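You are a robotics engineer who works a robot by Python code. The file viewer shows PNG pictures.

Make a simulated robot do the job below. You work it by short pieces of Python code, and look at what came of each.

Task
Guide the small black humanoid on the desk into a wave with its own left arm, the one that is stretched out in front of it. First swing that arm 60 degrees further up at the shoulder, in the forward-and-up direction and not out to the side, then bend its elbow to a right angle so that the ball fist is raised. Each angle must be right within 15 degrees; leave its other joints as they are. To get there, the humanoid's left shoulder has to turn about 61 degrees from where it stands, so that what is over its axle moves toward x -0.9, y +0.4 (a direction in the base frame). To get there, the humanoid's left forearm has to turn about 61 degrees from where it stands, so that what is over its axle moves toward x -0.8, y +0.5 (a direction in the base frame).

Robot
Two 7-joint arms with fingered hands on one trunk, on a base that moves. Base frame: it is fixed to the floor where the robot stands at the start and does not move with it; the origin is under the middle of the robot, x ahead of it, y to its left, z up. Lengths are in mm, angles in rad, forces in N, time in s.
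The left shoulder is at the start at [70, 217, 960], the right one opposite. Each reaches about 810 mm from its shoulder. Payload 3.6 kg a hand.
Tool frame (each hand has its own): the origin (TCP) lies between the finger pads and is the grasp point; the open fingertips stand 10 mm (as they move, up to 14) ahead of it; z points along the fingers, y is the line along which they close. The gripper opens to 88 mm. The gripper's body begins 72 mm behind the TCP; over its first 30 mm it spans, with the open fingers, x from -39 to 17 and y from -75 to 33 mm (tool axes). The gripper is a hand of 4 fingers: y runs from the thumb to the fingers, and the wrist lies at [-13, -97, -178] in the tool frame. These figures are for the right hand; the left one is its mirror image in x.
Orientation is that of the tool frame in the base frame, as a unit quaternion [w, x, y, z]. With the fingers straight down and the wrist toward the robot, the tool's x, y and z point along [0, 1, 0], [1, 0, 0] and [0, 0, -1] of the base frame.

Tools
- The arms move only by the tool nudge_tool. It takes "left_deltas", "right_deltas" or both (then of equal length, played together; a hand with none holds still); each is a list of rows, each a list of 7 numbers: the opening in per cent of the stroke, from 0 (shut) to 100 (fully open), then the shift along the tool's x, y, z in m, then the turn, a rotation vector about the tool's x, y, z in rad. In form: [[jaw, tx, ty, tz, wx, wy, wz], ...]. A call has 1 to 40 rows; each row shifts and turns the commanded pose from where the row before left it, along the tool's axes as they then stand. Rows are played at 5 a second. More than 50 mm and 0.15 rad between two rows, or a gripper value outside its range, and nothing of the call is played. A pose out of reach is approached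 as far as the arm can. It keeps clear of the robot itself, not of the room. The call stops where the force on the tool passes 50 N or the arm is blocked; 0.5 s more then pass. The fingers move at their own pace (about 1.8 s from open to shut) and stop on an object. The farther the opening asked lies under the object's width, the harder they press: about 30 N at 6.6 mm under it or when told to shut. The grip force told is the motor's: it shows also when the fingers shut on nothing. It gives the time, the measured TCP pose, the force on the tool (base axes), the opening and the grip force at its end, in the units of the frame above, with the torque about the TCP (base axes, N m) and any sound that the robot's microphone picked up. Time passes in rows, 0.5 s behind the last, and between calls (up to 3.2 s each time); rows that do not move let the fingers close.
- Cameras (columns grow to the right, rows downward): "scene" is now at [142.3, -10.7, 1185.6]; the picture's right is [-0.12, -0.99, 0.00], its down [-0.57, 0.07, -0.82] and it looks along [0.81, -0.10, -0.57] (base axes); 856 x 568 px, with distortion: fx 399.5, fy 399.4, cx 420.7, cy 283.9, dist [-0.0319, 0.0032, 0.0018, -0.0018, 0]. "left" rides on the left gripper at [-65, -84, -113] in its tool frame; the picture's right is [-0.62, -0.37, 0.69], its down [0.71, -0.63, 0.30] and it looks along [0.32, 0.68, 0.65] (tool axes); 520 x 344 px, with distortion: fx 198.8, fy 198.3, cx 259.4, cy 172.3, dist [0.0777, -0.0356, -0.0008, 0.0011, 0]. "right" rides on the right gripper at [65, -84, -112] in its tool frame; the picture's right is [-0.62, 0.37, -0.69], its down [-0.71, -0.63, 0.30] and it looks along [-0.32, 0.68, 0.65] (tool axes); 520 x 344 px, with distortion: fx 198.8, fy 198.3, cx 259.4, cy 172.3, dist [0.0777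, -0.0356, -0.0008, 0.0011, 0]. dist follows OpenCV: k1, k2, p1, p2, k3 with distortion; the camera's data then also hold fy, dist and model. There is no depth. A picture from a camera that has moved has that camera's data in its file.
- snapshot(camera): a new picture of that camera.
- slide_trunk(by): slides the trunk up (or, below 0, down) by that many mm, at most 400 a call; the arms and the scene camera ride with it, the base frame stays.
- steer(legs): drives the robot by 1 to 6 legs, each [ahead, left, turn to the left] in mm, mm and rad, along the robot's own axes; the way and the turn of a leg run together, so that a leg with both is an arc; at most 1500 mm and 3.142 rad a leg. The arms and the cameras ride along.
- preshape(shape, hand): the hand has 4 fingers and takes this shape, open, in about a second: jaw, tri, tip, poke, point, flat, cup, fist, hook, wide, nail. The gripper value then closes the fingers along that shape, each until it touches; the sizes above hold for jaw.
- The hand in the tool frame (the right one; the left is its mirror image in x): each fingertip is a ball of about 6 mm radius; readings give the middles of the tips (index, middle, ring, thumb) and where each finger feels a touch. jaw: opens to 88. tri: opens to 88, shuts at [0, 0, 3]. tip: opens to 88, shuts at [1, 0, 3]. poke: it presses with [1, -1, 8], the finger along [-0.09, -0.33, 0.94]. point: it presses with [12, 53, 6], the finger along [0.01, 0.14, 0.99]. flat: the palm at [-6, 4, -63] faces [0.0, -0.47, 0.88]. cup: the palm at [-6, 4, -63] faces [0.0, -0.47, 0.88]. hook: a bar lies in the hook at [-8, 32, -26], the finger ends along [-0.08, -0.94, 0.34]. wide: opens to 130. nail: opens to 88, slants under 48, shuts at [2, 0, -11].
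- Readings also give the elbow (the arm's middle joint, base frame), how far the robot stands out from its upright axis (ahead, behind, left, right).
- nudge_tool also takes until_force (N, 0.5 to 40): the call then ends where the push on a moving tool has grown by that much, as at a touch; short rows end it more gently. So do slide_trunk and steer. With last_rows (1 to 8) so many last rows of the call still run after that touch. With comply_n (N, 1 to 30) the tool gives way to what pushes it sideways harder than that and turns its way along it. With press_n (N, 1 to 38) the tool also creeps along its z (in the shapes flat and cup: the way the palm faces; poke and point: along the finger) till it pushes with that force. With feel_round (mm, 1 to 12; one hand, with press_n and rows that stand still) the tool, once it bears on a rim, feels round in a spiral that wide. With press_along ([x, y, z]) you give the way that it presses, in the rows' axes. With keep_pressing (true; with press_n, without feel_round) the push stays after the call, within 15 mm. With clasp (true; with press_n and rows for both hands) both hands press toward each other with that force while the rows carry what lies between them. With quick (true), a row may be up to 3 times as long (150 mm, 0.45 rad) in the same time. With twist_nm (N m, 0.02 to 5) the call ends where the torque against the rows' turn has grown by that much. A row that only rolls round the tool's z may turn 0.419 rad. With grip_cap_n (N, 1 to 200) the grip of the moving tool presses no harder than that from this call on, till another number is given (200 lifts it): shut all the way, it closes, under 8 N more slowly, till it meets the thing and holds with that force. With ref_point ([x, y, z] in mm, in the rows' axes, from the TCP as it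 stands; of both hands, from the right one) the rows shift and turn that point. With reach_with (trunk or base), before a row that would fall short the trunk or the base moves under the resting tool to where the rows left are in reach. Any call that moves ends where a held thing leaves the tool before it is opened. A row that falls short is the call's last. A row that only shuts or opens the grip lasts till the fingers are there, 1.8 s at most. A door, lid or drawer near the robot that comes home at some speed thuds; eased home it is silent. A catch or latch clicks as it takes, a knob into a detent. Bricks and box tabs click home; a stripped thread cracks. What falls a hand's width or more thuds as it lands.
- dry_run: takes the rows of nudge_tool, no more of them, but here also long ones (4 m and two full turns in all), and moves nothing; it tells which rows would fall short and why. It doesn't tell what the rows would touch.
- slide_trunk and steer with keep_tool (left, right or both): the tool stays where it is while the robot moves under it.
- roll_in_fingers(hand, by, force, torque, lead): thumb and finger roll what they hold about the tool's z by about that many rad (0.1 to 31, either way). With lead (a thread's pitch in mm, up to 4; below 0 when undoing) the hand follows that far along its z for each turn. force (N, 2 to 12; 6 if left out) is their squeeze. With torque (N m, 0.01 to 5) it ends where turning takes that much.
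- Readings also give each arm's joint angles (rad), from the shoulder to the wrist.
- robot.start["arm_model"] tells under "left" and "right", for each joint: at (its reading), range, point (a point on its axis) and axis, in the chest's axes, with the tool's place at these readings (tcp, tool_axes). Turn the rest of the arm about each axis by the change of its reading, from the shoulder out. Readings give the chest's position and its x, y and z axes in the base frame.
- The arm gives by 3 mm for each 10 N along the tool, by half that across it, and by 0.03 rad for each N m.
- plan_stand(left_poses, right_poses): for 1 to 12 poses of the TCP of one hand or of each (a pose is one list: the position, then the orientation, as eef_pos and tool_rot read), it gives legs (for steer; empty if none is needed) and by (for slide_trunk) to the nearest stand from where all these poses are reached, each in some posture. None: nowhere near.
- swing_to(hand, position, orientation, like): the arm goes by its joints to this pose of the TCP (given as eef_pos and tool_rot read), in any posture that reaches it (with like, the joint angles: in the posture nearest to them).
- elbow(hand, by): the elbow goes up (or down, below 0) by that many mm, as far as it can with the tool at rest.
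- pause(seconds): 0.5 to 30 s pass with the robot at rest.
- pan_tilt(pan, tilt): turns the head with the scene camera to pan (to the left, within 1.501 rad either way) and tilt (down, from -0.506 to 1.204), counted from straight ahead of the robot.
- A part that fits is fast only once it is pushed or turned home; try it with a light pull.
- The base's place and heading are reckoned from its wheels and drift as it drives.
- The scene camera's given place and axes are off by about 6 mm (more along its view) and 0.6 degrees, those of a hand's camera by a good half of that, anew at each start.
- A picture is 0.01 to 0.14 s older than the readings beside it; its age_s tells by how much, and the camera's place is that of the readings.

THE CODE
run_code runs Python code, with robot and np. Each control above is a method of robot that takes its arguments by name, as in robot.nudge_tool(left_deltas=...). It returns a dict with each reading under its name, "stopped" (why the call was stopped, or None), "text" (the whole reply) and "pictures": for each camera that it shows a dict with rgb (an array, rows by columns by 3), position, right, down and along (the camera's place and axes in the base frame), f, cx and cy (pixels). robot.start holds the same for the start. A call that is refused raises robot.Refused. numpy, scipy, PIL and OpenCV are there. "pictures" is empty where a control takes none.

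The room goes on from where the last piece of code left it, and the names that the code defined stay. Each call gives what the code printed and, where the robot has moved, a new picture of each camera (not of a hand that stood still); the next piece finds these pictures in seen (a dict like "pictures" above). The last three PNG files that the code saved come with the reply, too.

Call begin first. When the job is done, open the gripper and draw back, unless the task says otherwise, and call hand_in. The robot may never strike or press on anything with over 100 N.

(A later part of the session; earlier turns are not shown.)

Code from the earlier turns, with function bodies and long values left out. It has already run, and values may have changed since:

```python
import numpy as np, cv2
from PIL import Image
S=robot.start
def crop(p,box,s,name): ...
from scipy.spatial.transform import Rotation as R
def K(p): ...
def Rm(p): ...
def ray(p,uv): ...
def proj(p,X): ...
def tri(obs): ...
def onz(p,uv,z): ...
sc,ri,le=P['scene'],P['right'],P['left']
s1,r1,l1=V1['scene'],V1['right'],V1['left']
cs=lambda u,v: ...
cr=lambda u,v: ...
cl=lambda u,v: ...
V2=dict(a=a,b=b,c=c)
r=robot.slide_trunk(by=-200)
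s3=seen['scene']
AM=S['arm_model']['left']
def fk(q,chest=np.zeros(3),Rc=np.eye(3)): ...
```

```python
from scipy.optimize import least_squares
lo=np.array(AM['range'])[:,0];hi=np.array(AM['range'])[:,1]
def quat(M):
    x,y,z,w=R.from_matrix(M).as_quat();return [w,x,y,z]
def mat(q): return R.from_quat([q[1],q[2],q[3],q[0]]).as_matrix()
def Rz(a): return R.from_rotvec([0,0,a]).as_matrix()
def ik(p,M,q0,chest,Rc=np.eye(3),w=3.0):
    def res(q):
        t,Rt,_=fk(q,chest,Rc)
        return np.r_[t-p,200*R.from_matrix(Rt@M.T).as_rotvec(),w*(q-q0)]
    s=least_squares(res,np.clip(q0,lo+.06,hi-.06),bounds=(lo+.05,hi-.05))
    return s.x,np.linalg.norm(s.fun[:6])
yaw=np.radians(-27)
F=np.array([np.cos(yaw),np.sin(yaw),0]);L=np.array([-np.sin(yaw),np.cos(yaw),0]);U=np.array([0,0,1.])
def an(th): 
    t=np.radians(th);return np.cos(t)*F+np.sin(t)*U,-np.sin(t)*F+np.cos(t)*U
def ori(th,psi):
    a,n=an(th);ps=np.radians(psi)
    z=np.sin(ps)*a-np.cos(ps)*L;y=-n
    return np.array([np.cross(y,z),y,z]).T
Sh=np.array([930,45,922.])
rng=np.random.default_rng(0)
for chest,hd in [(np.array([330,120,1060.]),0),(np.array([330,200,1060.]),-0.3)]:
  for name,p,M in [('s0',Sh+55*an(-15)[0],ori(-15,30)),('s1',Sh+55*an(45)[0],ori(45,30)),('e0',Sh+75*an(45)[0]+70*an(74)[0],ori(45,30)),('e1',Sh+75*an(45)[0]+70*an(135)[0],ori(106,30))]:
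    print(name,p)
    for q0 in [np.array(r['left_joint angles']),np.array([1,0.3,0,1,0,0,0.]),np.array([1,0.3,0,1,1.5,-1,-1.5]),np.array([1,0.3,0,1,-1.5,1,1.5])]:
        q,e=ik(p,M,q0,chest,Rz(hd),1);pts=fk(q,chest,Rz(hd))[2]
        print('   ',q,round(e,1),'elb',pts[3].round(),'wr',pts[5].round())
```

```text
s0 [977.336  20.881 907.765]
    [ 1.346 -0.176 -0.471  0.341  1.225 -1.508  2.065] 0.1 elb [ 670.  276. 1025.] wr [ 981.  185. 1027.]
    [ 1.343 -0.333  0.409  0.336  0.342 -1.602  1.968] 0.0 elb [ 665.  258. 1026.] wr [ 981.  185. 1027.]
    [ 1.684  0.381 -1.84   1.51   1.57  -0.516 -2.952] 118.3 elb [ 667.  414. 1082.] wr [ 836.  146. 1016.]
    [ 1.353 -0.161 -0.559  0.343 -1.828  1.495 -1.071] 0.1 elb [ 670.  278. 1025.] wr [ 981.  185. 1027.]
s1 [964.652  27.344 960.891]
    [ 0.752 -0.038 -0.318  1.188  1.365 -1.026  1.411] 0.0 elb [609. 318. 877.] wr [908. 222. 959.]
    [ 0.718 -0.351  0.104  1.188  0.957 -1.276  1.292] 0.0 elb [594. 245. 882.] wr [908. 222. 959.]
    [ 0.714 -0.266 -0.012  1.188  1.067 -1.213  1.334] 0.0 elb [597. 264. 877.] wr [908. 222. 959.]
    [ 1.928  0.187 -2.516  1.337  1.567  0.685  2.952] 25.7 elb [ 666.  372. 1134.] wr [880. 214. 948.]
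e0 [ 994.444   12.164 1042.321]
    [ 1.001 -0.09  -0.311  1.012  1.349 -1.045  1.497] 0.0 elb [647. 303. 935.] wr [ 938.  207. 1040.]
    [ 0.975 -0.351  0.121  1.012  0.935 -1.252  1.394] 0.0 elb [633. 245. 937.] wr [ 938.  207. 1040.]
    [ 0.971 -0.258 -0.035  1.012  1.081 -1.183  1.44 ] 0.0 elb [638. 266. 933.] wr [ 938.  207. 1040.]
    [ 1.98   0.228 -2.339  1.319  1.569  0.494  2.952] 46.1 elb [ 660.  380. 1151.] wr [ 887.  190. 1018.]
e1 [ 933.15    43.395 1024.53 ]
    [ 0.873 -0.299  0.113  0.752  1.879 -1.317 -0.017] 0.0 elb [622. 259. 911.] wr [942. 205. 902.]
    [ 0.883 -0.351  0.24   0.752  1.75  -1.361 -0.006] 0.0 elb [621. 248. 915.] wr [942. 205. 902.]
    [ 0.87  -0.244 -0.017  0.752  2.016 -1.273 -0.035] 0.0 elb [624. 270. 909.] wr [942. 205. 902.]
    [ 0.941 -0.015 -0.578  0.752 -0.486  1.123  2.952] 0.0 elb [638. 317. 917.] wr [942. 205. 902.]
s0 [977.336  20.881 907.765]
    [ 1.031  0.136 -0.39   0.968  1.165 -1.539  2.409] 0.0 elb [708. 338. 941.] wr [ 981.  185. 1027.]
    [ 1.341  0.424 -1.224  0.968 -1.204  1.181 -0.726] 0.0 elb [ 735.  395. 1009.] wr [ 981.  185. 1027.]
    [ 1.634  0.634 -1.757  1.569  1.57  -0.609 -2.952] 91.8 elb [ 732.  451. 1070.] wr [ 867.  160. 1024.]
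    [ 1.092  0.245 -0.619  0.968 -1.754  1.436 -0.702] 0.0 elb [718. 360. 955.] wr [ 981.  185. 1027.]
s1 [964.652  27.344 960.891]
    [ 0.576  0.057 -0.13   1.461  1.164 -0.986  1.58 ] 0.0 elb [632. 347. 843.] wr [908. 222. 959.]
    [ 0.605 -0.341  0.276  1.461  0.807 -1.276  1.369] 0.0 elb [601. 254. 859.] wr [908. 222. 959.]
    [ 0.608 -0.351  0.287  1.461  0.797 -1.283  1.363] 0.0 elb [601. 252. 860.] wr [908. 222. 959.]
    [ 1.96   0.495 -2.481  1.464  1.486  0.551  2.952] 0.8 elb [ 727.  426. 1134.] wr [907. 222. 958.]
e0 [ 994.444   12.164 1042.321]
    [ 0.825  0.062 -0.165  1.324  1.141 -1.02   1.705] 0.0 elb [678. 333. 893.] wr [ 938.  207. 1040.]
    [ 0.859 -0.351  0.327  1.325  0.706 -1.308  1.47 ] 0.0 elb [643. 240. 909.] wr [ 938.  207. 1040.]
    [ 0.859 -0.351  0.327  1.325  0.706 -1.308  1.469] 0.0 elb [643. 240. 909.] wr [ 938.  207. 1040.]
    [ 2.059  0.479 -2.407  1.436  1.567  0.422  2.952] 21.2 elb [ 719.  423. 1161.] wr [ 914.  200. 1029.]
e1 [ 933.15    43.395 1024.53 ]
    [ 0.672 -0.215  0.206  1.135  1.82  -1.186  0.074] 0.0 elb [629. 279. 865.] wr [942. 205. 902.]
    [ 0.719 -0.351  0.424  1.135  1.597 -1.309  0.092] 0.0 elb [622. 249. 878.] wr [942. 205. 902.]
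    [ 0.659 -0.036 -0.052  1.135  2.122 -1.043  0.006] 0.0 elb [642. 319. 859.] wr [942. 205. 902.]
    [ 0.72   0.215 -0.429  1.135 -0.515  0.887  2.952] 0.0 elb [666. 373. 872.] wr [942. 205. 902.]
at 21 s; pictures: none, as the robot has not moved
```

```python
M=Rz(0.3)@ori(45,35);p=np.array([470,150,1010.])
q,e=ik(p,M,np.array([0.4,0.2,-0.2,1.8,1.1,-1.0,1.6]),np.array([0,0,1060.]));print(q,e,fk(q,np.array([0,0,1060.]))[2])
r=robot.swing_to(hand='left',position=p.tolist(),orientation=quat(M),like=q.tolist());print(r['text'])
robot.pan_tilt(pan=0.1,tilt=0.6)
```

```text
[ 0.008  0.224  0.274  2.305  1.343 -1.228  1.856] 0.04499073839720525 [[  70.     149.2   1060.   ]
 [  70.     217.2   1060.   ]
 [  70.623  235.656  978.876]
 [ 100.129  286.374  791.658]
 [ 192.306  301.241  844.665]
 [ 347.94   311.588  999.034]
 [ 382.428  269.135  993.451]]
time_s: 25.4
left_eef_pos: [469.8, 150.6, 1009.4]
left_tool_rot: [-0.394, -0.109, -0.534, 0.74]
left_force: [0.3, 0.2, -0.6]
left_moment: [0.01, 0.04, -0.03]
left_finger_gap: 87.7
left_grasp_force: 0.0
left_shape: jaw
left_fingertips: [[-4.4, 49.2, 2.1], [8.9, 49.6, 2.7], [22.5, 49.9, -0.7], [0.1, -50.0, 0.2]]
left_joint angles: [-0.391, 1.36, 0.236, 2.306, 2.417, -0.246, 1.407]
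left_elbow: [76.0, 489.8, 1002.4]
right_eef_pos: [130.6, -350.3, 461.2]
right_tool_rot: [0.0, 0.706, 0.708, 0.001]
right_force: [0.3, -0.3, 0.3]
right_moment: [0.02, 0.0, 0.0]
right_finger_gap: 87.9
right_grasp_force: 0.0
right_shape: jaw
right_fingertips: [[5.4, 48.5, 1.5], [-8.3, 49.9, 2.8], [-22.6, 49.9, -0.9], [-0.3, -50.2, 1.4]]
right_joint angles: [-0.723, 1.136, -0.778, 1.667, -1.288, -0.621, 2.426]
right_elbow: [-2.6, -459.0, 945.6]
trunk travel left (down, up): [-550.0, 390.0]
robot x, y, heading: [-1.6, 0.1, 0.002]
stands out: [518.0, 321.0, 563.0, 532.0]
chest position: [0.7, 0.9, 1059.9]
chest axes: [[1.0, 0.0, 0.0], [0.0, 1.0, 0.0], [0.0, 0.0, 1.0]]
head pan, tilt: [0.302, 0.199]
at 27 s; pictures: scene, left
```

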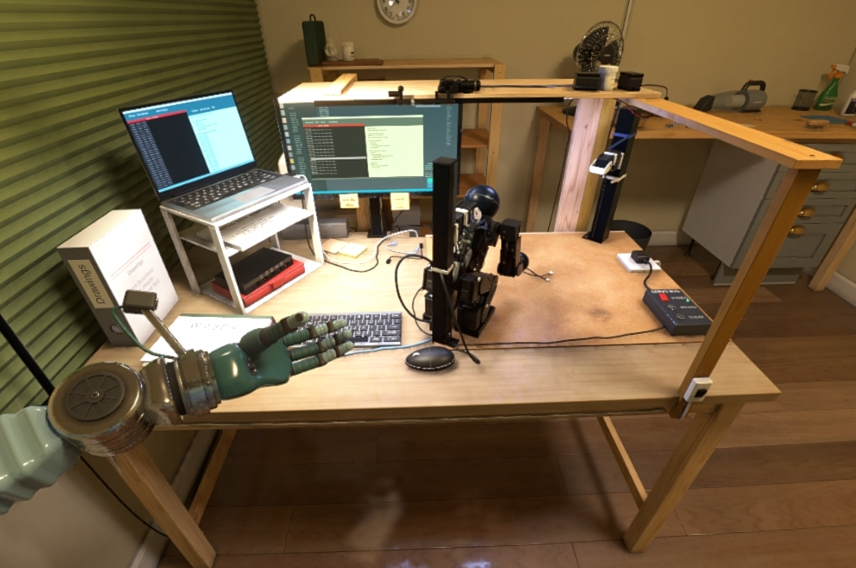

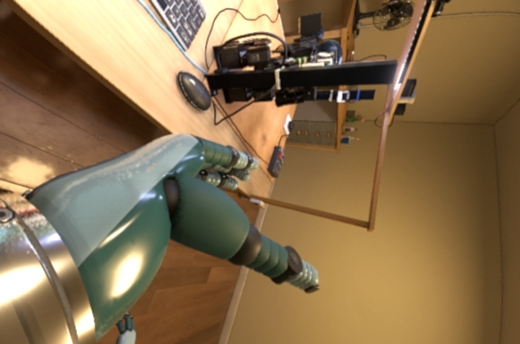

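```python
def brief(r,side='left'):
    print('t',r['time_s'],'stop',r['stopped'],'pos',r[side+'_eef_pos'],'F',r[side+'_force'],'M',r[side+'_moment'],'gap',r[side+'_finger_gap'],'grip',r[side+'_grasp_force'])
    print('   q',r[side+'_joint angles'],'elb',r[side+'_elbow'],'base',r['robot x, y, heading'],'out',r['stands out'],'chest',r['chest position'])
    keys=('time_s','left_','right_','trunk travel','robot x','stands out','chest','head pan')
    for ln in r['text'].split('\n'):
        if not ln.startswith(keys) or 'touch' in ln: print('   >>',ln)
r=robot.elbow(hand='left',by=-140);brief(r)
r=robot.steer(legs=[[150,150,-0.3]]);brief(r)
robot.pan_tilt(pan=0.3,tilt=0.6)
```

```text
t 28.2 stop None pos [470.1, 150.5, 1009.1] F [-0.1, -0.1, 0.8] M [0.0, -0.01, -0.03] gap 87.7 grip 0.0
   q [-0.14, 0.784, 0.182, 2.306, 1.639, -0.724, 1.901] elb [73.5, 414.4, 864.3] base [-1.6, 0.1, 0.002] out [519.0, 320.0, 493.0, 533.0] chest [0.1, -0.1, 1060.1]
t 31.4 stop None pos [662.1, 128.0, 1009.4] F [-0.6, 0.3, -0.1] M [0.04, 0.0, -0.03] gap 87.7 grip 0.1
   q [-0.138, 0.791, 0.18, 2.307, 1.641, -0.723, 1.909] elb [362.4, 500.2, 866.4] base [170.4, 122.0, -0.299] out [518.0, 322.0, 495.0, 532.0] chest [168.7, 124.0, 1059.8]
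at 32 s; pictures: scene, right, left
```

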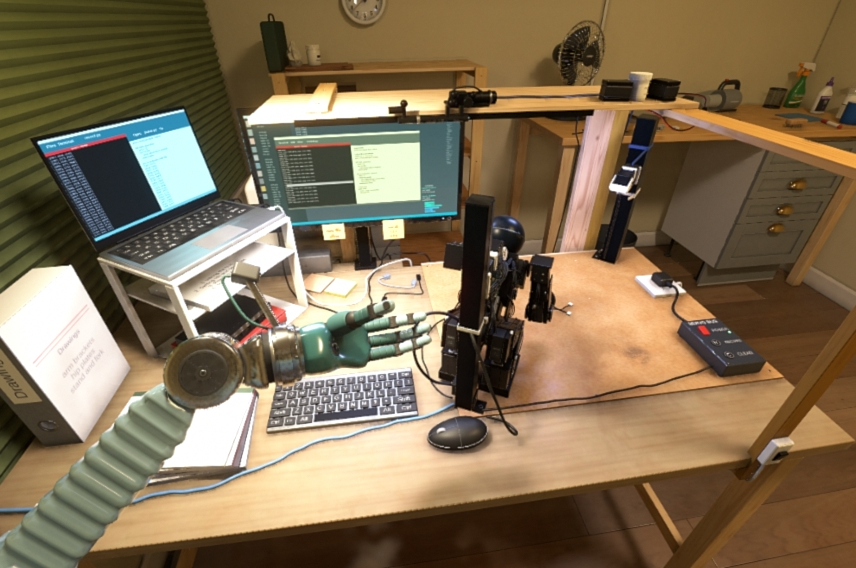

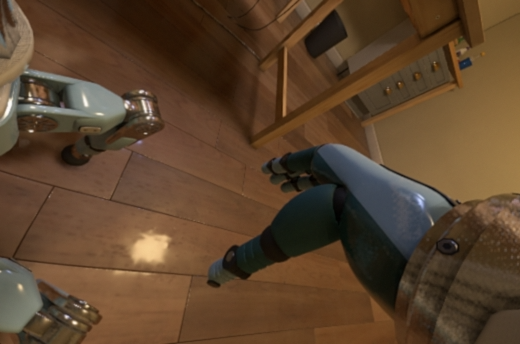

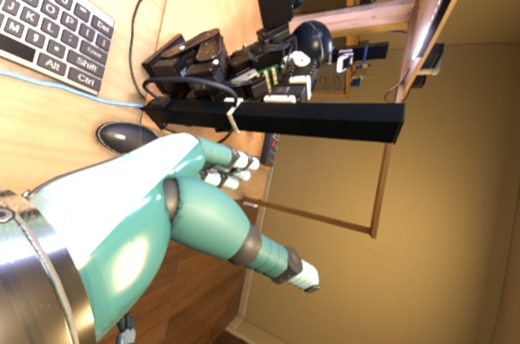

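```python
last=r
def pose(r=None):
    r=r or last;return np.array(r['left_eef_pos']),mat(r['left_tool_rot'])
def rows_to(wps,jaw=100,step=30,ang=0.1,start=None):
    p0,M0=start or pose();rows=[]
    for p1,M1 in wps:
        p1=np.array(p1,float);M1=M0 if M1 is None else M1
        rv=R.from_matrix(M0.T@M1).as_rotvec()
        n=max(1,int(np.ceil(max(np.linalg.norm(p1-p0)/step,np.linalg.norm(rv)/ang))))
        Mc=M0
        for i in range(n):
            rows.append([jaw,*(Mc.T@(p1-p0)/n/1000),*(rv/n)]);Mc=Mc@R.from_rotvec(rv/n).as_matrix()
        p0,M0=p1,M1
    return [[float(x) for x in row] for row in rows]
def go(p,M=None,jaw=100,step=30,ang=0.1,**kw):
    global last
    last=robot.nudge_tool(left_deltas=rows_to([(p,M)],jaw,step,ang),**kw);brief(last);return last
go([790,210,1010],ori(35,25))
last=robot.steer(legs=[[90,90,0]],keep_tool='left');brief(last)
robot.pan_tilt(pan=0.1,tilt=0.6)
```

```text
t 34.3 stop None pos [790.1, 210.6, 1011.6] F [-0.1, 0.5, -0.2] M [-0.02, 0.0, 0.0] gap 87.7 grip 0.0
   q [0.436, 0.901, -0.019, 1.616, 1.929, -1.21, 1.642] elb [461.0, 486.9, 915.6] base [170.2, 122.2, -0.299] out [610.0, 321.0, 512.0, 532.0] chest [168.5, 123.9, 1059.8]
   >> left joints allow a turn about the tool's z of: [2.967, -1.396]
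t 38.1 stop None pos [788.2, 209.6, 1009.7] F [0.6, -0.3, -0.1] M [-0.01, 0.0, 0.0] gap 87.7 grip 0.0
   q [0.017, 0.934, 0.19, 2.157, 1.819, -0.991, 1.909] elb [506.3, 574.3, 900.7] base [279.5, 185.2, -0.301] out [520.0, 321.0, 519.0, 532.0] chest [280.6, 183.3, 1059.2]
at 39 s; pictures: scene, right, left
```

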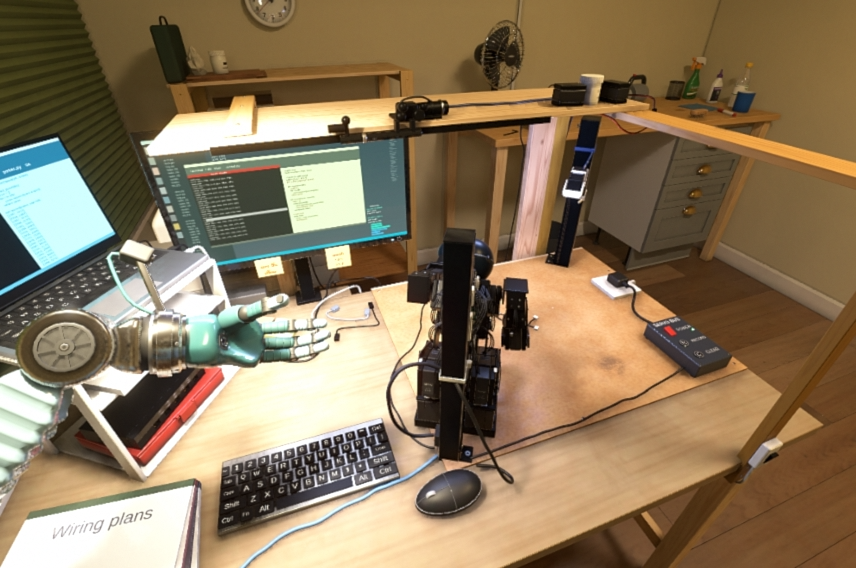

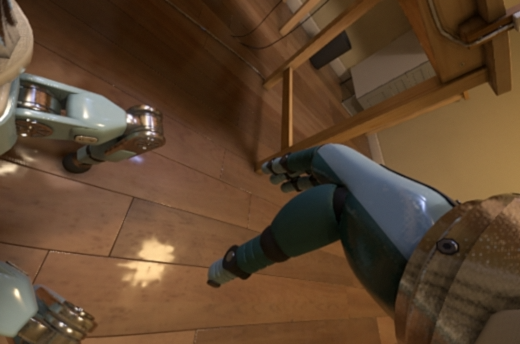

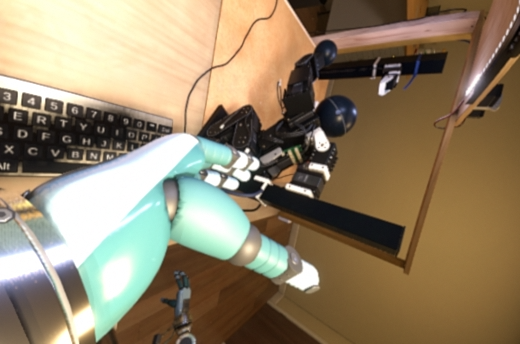

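```python
V4=dict(seen)
print(seen['left']['position'])
crop(seen['left'],(240,20,380,200),5,'a.png')
crop(seen['scene'],(380,215,560,395),5,'b.png')
go([900,165,960],ori(35,20))
V5=robot.snapshot(camera='left')['pictures']['left'];print(V5['position'])
crop(V5,(240,40,440,240),5,'c.png')
```

```text
[ 812.9  341.5 1085.8]
t 40.7 stop None pos [901.2, 164.6, 960.3] F [0.0, -0.6, -0.2] M [0.01, 0.01, -0.01] gap 87.7 grip 0.0
   q [0.579, 0.724, -0.283, 1.571, 1.761, -1.121, 1.62] elb [596.4, 499.7, 895.3] base [279.7, 185.3, -0.301] out [640.0, 321.0, 467.0, 532.0] chest [281.1, 183.4, 1059.3]
   >> left joints allow a turn about the tool's z of: [2.793, -1.396]
[ 933.7  288.3 1042.7]
at 41 s; pictures: scene, left, a.png, b.png, c.png
```

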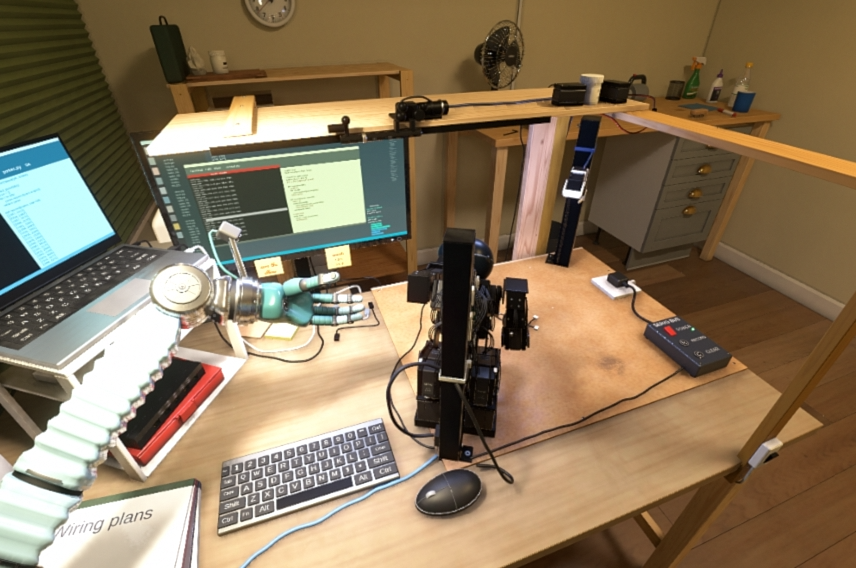

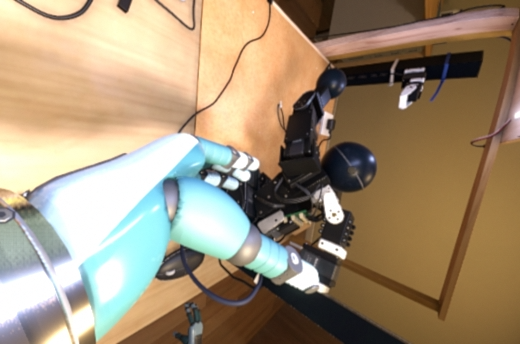

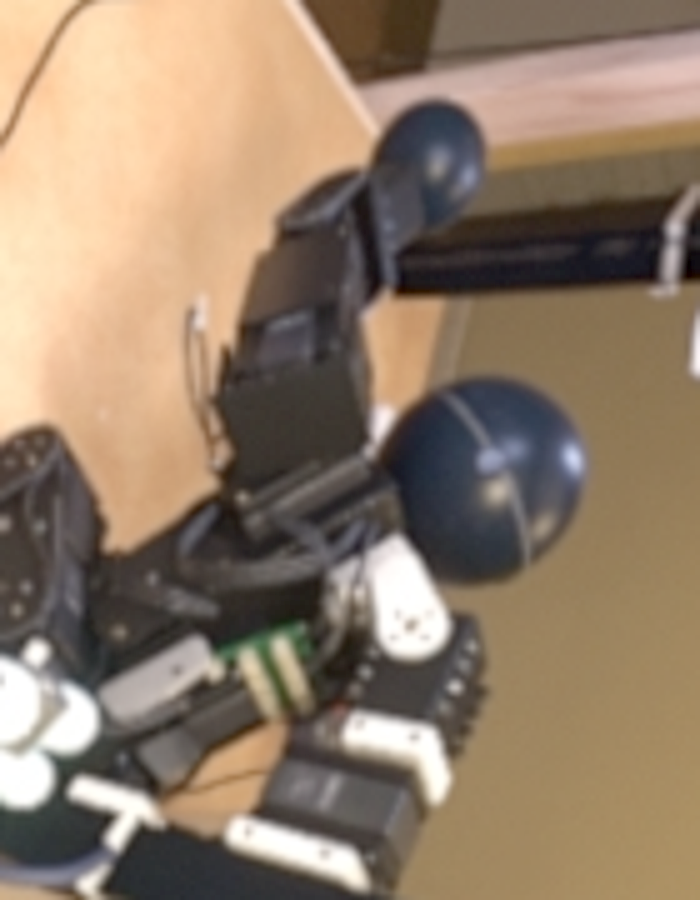

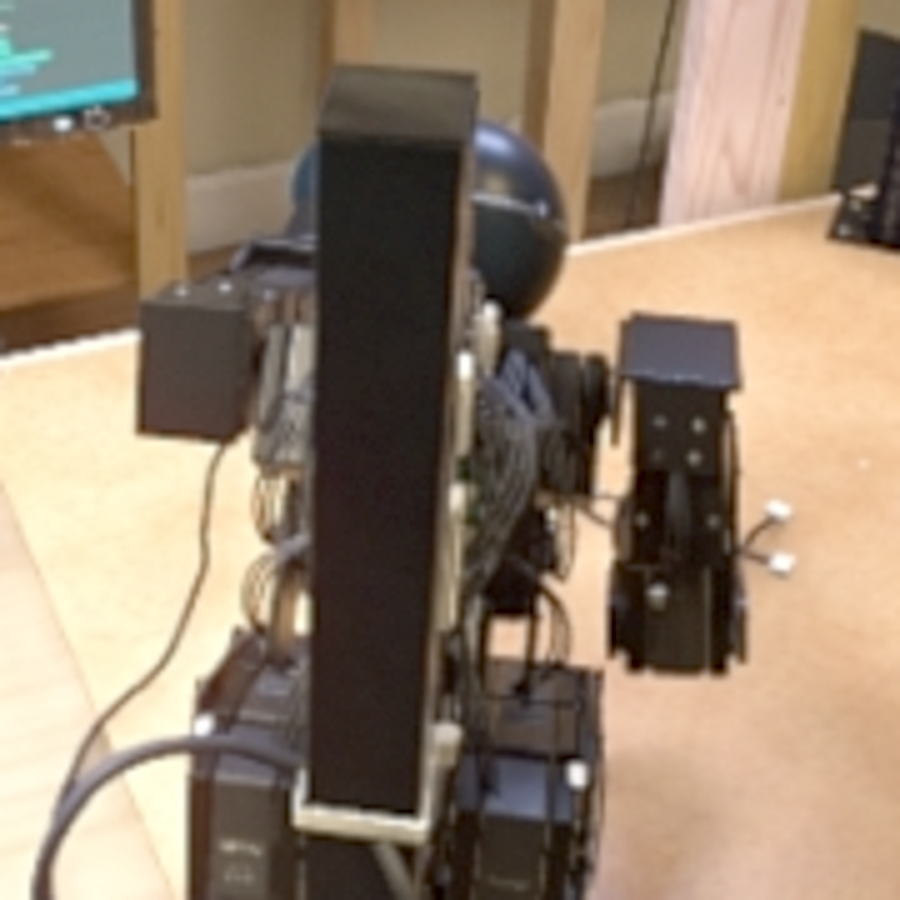

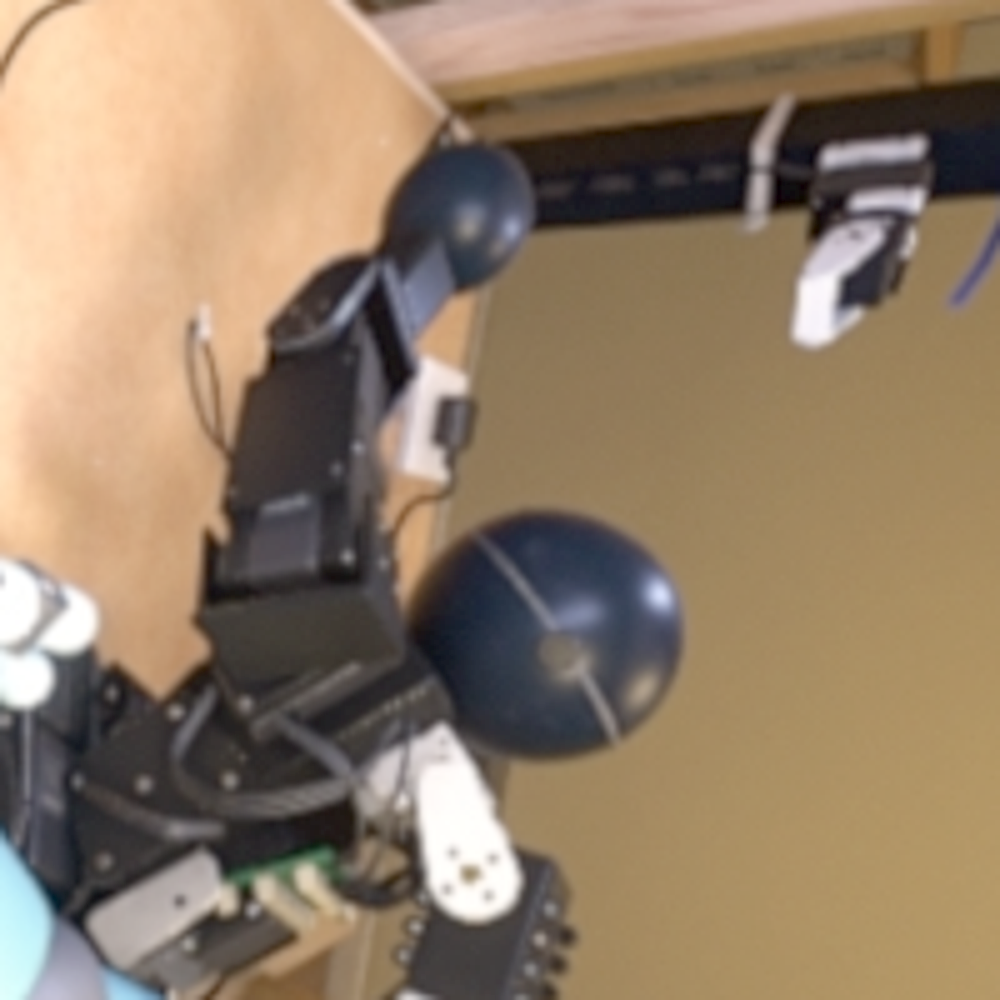

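```python
O=np.array([930,45,922.])
def H(f,l,u): return O+f*F+l*L+u*U
def toH(X): X=np.array(X)-O;return np.array([X@F,X@L,X@U]).T
def warp(p,l,name,fr=(-70,200),ur=(-80,170),s=4,pts=(),g=0.6):
    ff,uu=np.meshgrid(np.arange(fr[1],fr[0],-1/s),np.arange(ur[1],ur[0],-1/s))
    X=O+ff[...,None]*F+l*L+uu[...,None]*U
    c=(X.reshape(-1,3)-p['position'])@Rm(p).T
    x=c[:,0]/c[:,2];y=c[:,1]/c[:,2];k=p['dist'];r2=x*x+y*y;d=1+k[0]*r2+k[1]*r2*r2
    u=p['f']*(x*d+2*k[2]*x*y+k[3]*(r2+2*x*x))+p['cx'];v=p['fy']*(y*d+k[2]*(r2+2*y*y)+2*k[3]*x*y)+p['cy']
    bad=(c[:,2]<1)|(r2>3);u[bad]=-10
    im=cv2.remap(p['rgb'],u.reshape(ff.shape).astype('f4'),v.reshape(ff.shape).astype('f4'),cv2.INTER_CUBIC)
    im=((im/255.)**g*255).astype(np.uint8).copy()
    for f in range(int(np.ceil(fr[0]/20))*20,fr[1],20):
        x=int((fr[1]-f)*s);cv2.line(im,(x,0),(x,10),(255,0,0),1);cv2.putText(im,str(f),(x-10,24),0,0.45,(255,0,0),1)
        for u_ in range(int(np.ceil(ur[0]/20))*20,ur[1],20): cv2.circle(im,(x,int((ur[1]-u_)*s)),1,(255,60,60),-1)
    for u_ in range(int(np.ceil(ur[0]/20))*20,ur[1],20):
        y=int((ur[1]-u_)*s);cv2.putText(im,str(u_),(2,y+4),0,0.45,(255,0,0),1)
    for f,u_ in pts: cv2.drawMarker(im,(int((fr[1]-f)*s),int((ur[1]-u_)*s)),(0,255,0),0,12,1)
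    if name: Image.fromarray(im).save(name)
    return im
go([985,150,900],ori(20,35))
V6=robot.snapshot(camera='left')['pictures']['left'];print(V6['position'],toH(V6['position']))
warp(V5,10,'a.png',ur=(-80,90));warp(V6,10,'b.png',ur=(-80,90))
```

```text
t 41.9 stop None pos [983.4, 150.5, 899.8] F [0.3, -0.5, 0.7] M [0.0, -0.02, 0.0] gap 87.8 grip 0.1
   q [0.733, 0.585, -0.403, 1.234, 1.627, -1.038, 1.829] elb [626.4, 453.6, 901.8] base [279.7, 185.3, -0.301] out [713.0, 321.0, 434.0, 532.0] chest [281.0, 183.4, 1059.3]
   >> left joints allow a turn about the tool's z of: [2.269, -0.698]
[1007.3  281.9  975.2] [-38.676 246.173  53.2  ]
at 42 s; pictures: scene, left, a.png, b.png
```

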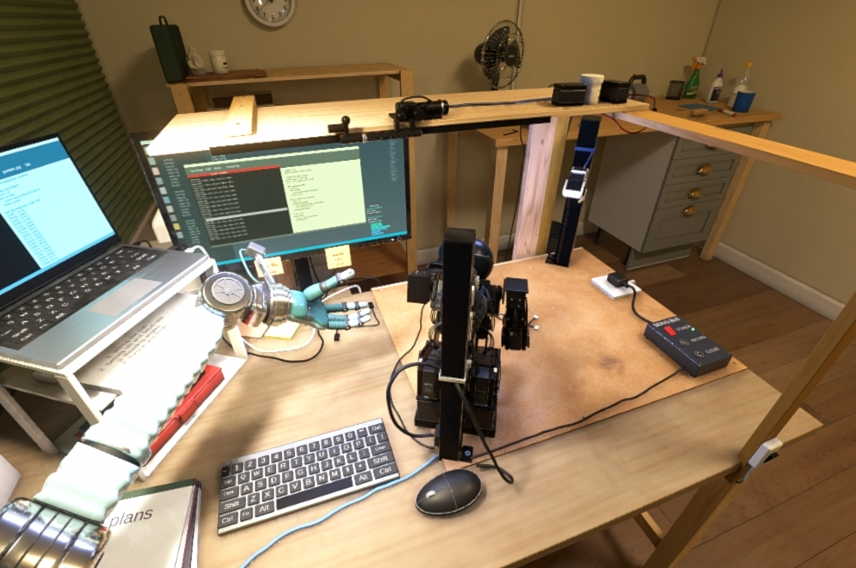

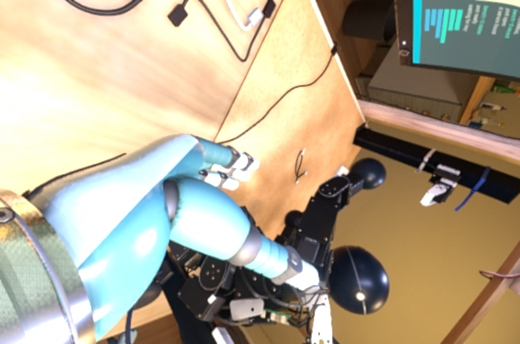

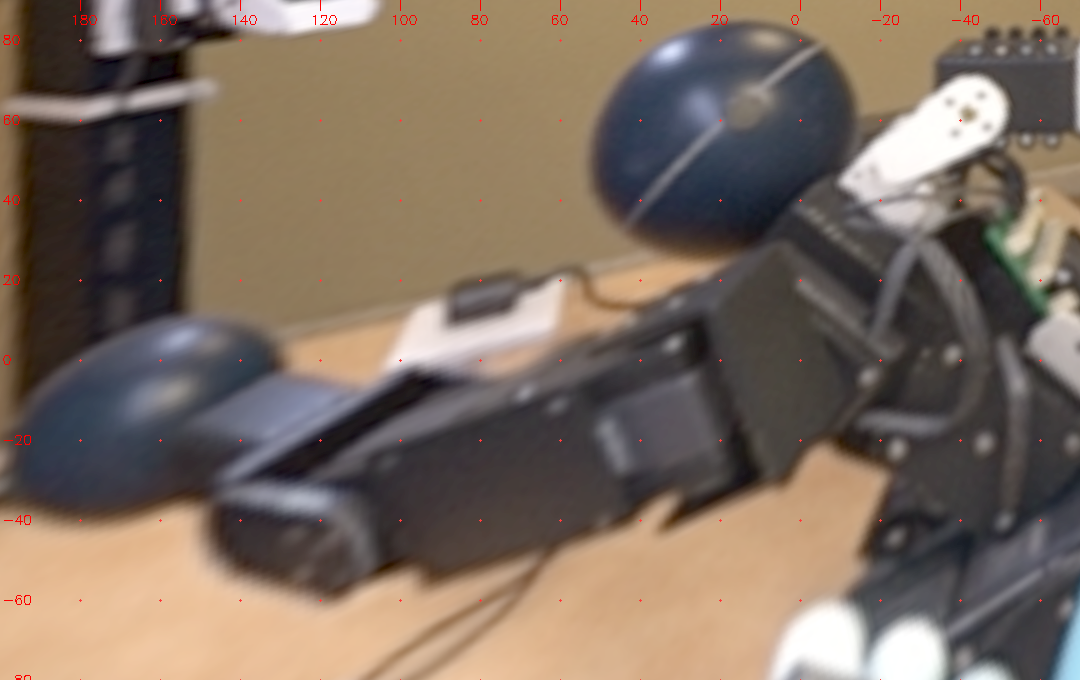

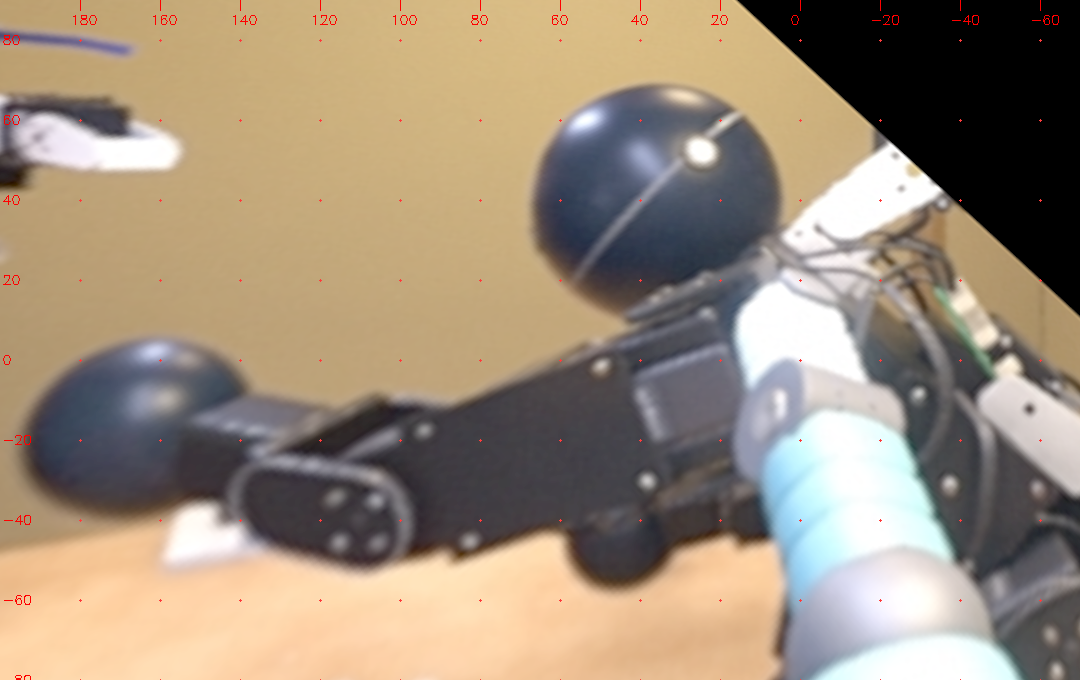

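```python
go(H(10,120,-85),ori(20,35),jaw=0);last=robot.pause(seconds=1.0)
V7=robot.snapshot(camera='left')['pictures']['left'];print(toH(V7['position']))
go(H(90,120,-65),ori(20,35),jaw=0);last=robot.pause(seconds=0.5)
V8=robot.snapshot(camera='left')['pictures']['left'];print(toH(V8['position']))
warp(V7,10,'a.png',ur=(-80,90));warp(V8,10,'b.png',ur=(-80,90))
```

```text
t 42.9 stop None pos [994.1, 148.6, 837.5] F [-0.5, 0.8, -0.3] M [0.02, -0.03, 0.05] gap 61.6 grip 0.0
   q [0.723, 0.497, -0.403, 1.045, 1.642, -1.018, 1.644] elb [622.5, 432.8, 890.3] base [279.7, 185.3, -0.301] out [719.0, 321.0, 411.0, 532.0] chest [281.7, 183.4, 1059.8]
   >> left joints allow a turn about the tool's z of: [1.92, -0.524]
[-27.428 249.21   -6.8  ]
t 45.2 stop None pos [1051.1, 116.3, 853.7] F [-0.8, 0.1, 0.1] M [-0.01, -0.02, 0.03] gap 0.0 grip 0.0
   q [1.218, 0.22, -0.431, 0.178, 1.676, -1.077, 1.274] elb [681.5, 336.1, 991.4] base [279.7, 185.3, -0.301] out [772.0, 321.0, 384.0, 530.0] chest [280.7, 184.0, 1061.6]
   >> left hand out of reach, approached as far as the arm can: row 3 (row 3: the arm is stretched; short by 16.0 mm and 0.0 rad)
   >> left joints allow a turn about the tool's z of: [0.0, 0.0]
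[ 38.154 246.711   5.3  ]
at 46 s; pictures: scene, left, a.png, b.png
```

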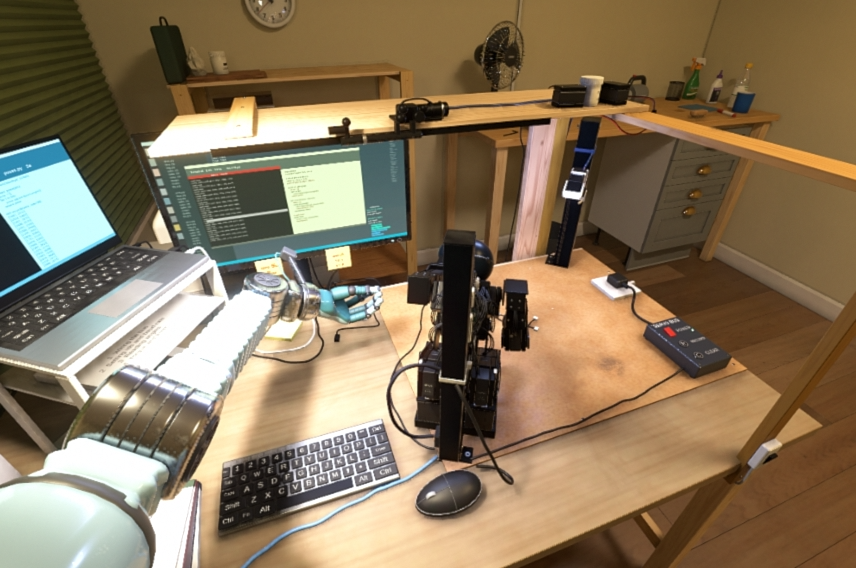

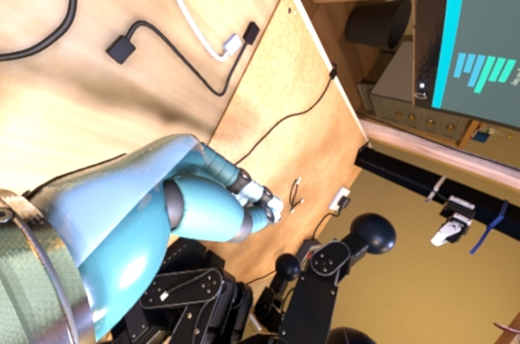

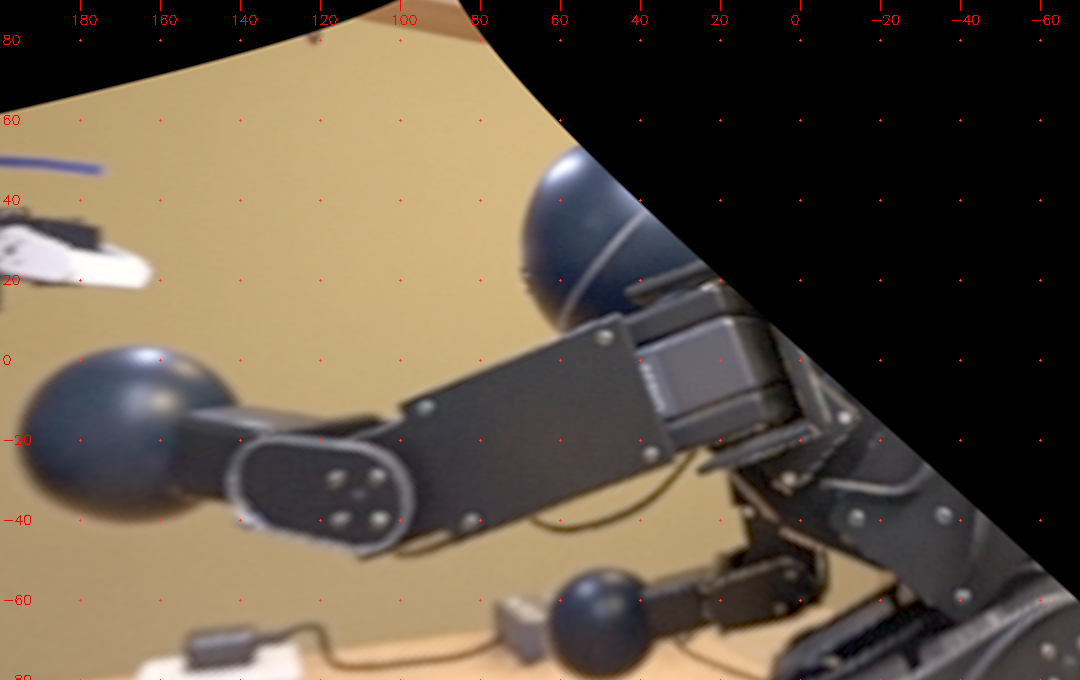

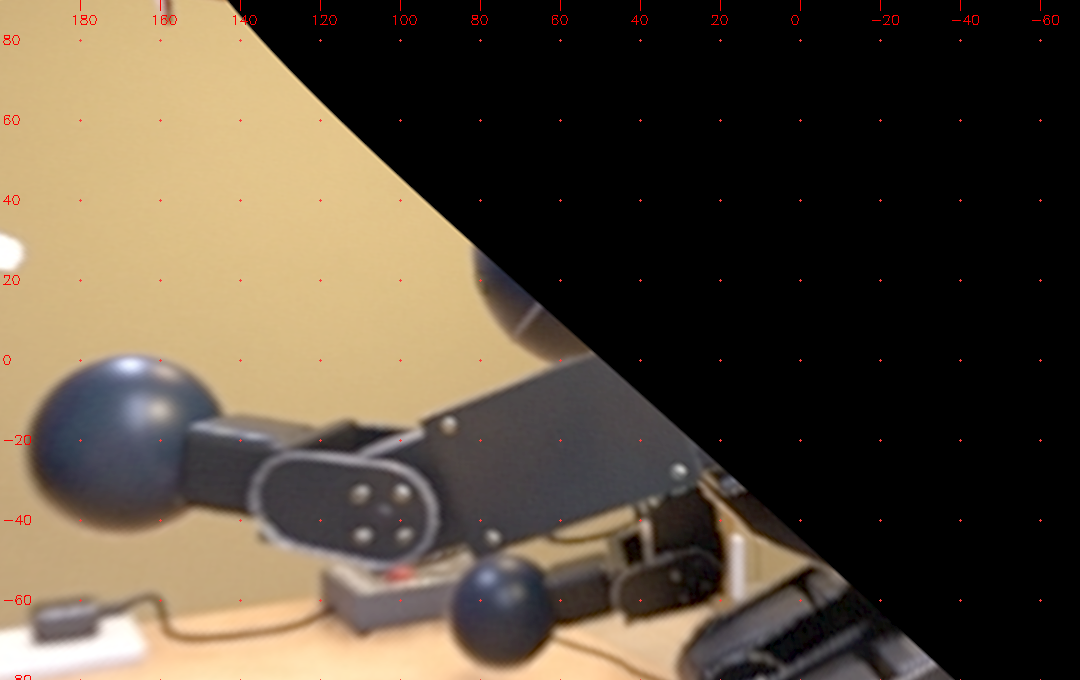

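```python
def wp(p,xy,l=10,fr=(-70,200),ur=(-80,90),s=4):
    return (p,tuple(proj(p,H(fr[1]-xy[0]/s,l,ur[1]-xy[1]/s))[0]))
def T(name,obs,**k):
    X,e=tri([wp(p,xy,**k) for p,xy in obs]);print(name,X,'H',toH(X),e);return X
E0=T('elbow',[(V6,(358,520)),(V7,(359,495)),(V8,(383,511))])
A0=T('A',[(V5,(386,461)),(V6,(425,430)),(V7,(426,406)),(V8,(449,425))])
B0=T('B',[(V6,(470,541)),(V7,(471,521)),(V8,(493,538))])
C0=T('C',[(V5,(558,405)),(V6,(601,366)),(V7,(605,337))])
D0=T('D',[(V5,(603,521)),(V6,(647,481)),(V7,(651,453)),(V8,(680,470))])
def sphere(obs,x0,r0):
    rs=[ray(p,uv) for p,uv in obs]
    def res(x): return [np.linalg.norm(np.cross(x[:3]-o,d))-x[3] for o,d in rs]
    s=least_squares(res,np.r_[x0,r0]);return s.x,np.abs(s.fun).max()
ob=[wp(V5,xy) for xy in [(15,465),(80,510),(200,315),(100,348),(275,355)]]+[wp(V6,xy) for xy in [(28,440),(120,514),(158,339),(70,368),(240,385)]]+[wp(V7,xy) for xy in [(21,440),(130,521),(140,346),(55,375),(230,395)]]+[wp(V8,xy) for xy in [(28,447),(125,530),(130,355),(55,383),(55,505),(215,400)]]
x,e=sphere(ob,H(160,0,-20),20);print('fist',x,toH(x[:3]),e);FI0=x[:3]
ob=[wp(V5,xy) for xy in [(591,160),(740,20),(857,115),(700,254),(630,70)]]+[wp(V6,xy) for xy in [(533,210),(660,85),(780,200),(570,120)]]+[wp(V7,xy) for xy in [(522,240),(570,153),(555,320)]]
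x,e=sphere(ob,H(40,-60,30),35);print('head',x,toH(x[:3]),e)
go(H(10,110,-20),ori(30,20),jaw=0)
V9=robot.snapshot(camera='left')['pictures']['left'];print(toH(V9['position']))
warp(V9,10,'a.png',ur=(-80,90))
```

```text
elbow [1031.324   26.398  889.288] H [ 98.726  29.426 -32.712] [[-0.0, -0.4], [-1.3, -0.5], [1.3, 1.2]]
A [1017.802   32.552  909.599] H [ 83.883  28.769 -12.401] [[-0.4, 0.3], [-0.1, -0.6], [-1.5, -0.8], [2.2, 2.0]]
B [1008.262   35.238  882.961] H [ 74.164  26.833 -39.039] [[-0.4, -0.5], [-1.3, -0.5], [1.7, 1.5]]
C [981.997  57.498 926.359] H [40.656 34.742  4.359] [[-0.0, -0.0], [0.2, -0.0], [-0.3, 0.1]]
D [972.818  60.774 899.524] H [ 30.99   33.494 -22.476] [[-0.4, 0.3], [-0.1, -0.5], [-0.8, -0.8], [1.7, 1.9]]
fist [1084.683  -35.12   902.09    22.125] [174.197  -1.163 -19.91 ] 2.284602236205785
head [954.159 -29.054 958.7    36.844] [ 55.146 -55.014  36.7  ] 0.8880398583809708
t 48.1 stop None pos [989.8, 139.3, 901.2] F [0.4, 0.7, -0.1] M [0.04, 0.02, 0.01] gap 0.0 grip 30.5
   q [0.906, 0.469, -0.405, 0.918, 1.691, -1.225, 1.368] elb [652.5, 414.6, 922.0] base [279.7, 185.3, -0.301] out [713.0, 320.0, 408.0, 533.0] chest [281.9, 183.0, 1058.5]
   >> left joints allow a turn about the tool's z of: [1.745, -0.349]
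[-10.612 237.352  64.7  ]
at 48 s; pictures: scene, left, a.png
```

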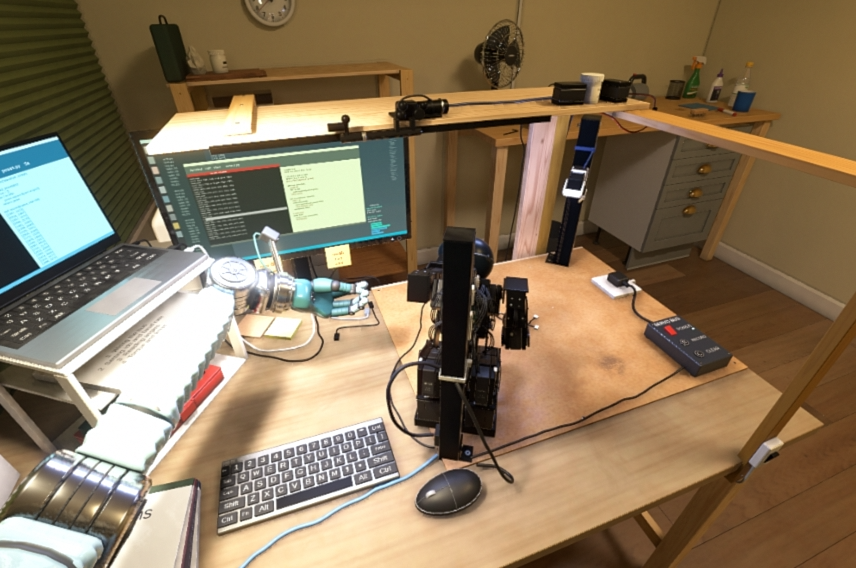

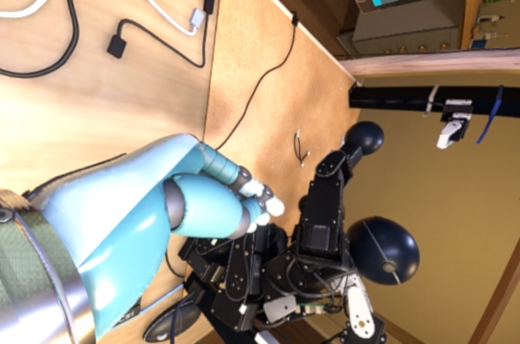

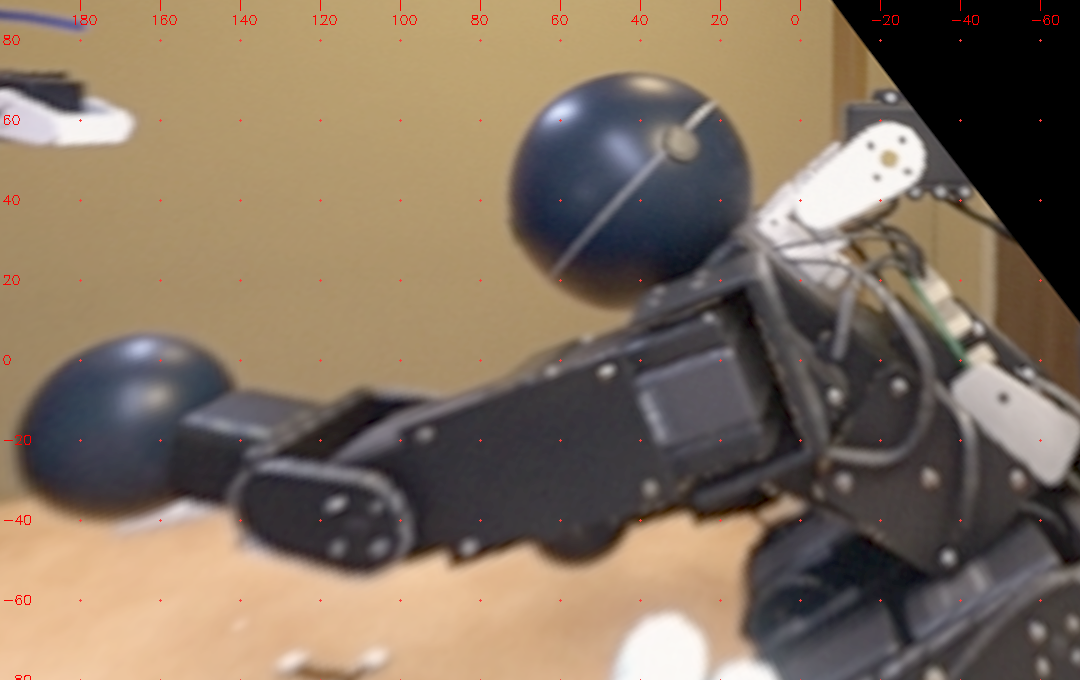

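```python
go(H(10,110,-20),ori(15,35),jaw=100)
last=robot.steer(legs=[[35,25,-0.15]],keep_tool='left');brief(last)
robot.pan_tilt(pan=0.2,tilt=1.2);a=robot.snapshot(camera='scene')['pictures']['scene'];Image.fromarray(a['rgb']).save('a.png')
last=robot.pan_tilt(pan=0.3,tilt=0.6)
```

```text
t 49.2 stop None pos [988.5, 138.8, 902.0] F [0.0, 0.1, -0.1] M [-0.03, 0.01, 0.02] gap 81.5 grip 0.1
   q [0.808, 0.553, -0.44, 1.18, 1.576, -1.103, 1.93] elb [638.1, 439.6, 910.7] base [279.7, 185.3, -0.301] out [715.0, 321.0, 426.0, 533.0] chest [281.4, 183.2, 1058.5]
   >> left joints allow a turn about the tool's z of: [1.047, -0.698]
t 51.7 stop None pos [987.1, 139.6, 902.9] F [0.4, 0.3, 0.7] M [0.0, 0.05, 0.01] gap 81.5 grip 0.1
   q [0.45, 0.857, -0.269, 1.593, 1.634, -0.969, 2.112] elb [664.0, 494.6, 900.1] base [323.8, 195.0, -0.448] out [649.0, 325.0, 493.0, 533.0] chest [321.0, 193.9, 1057.3]
at 55 s; pictures: scene, right, left, a.png
```

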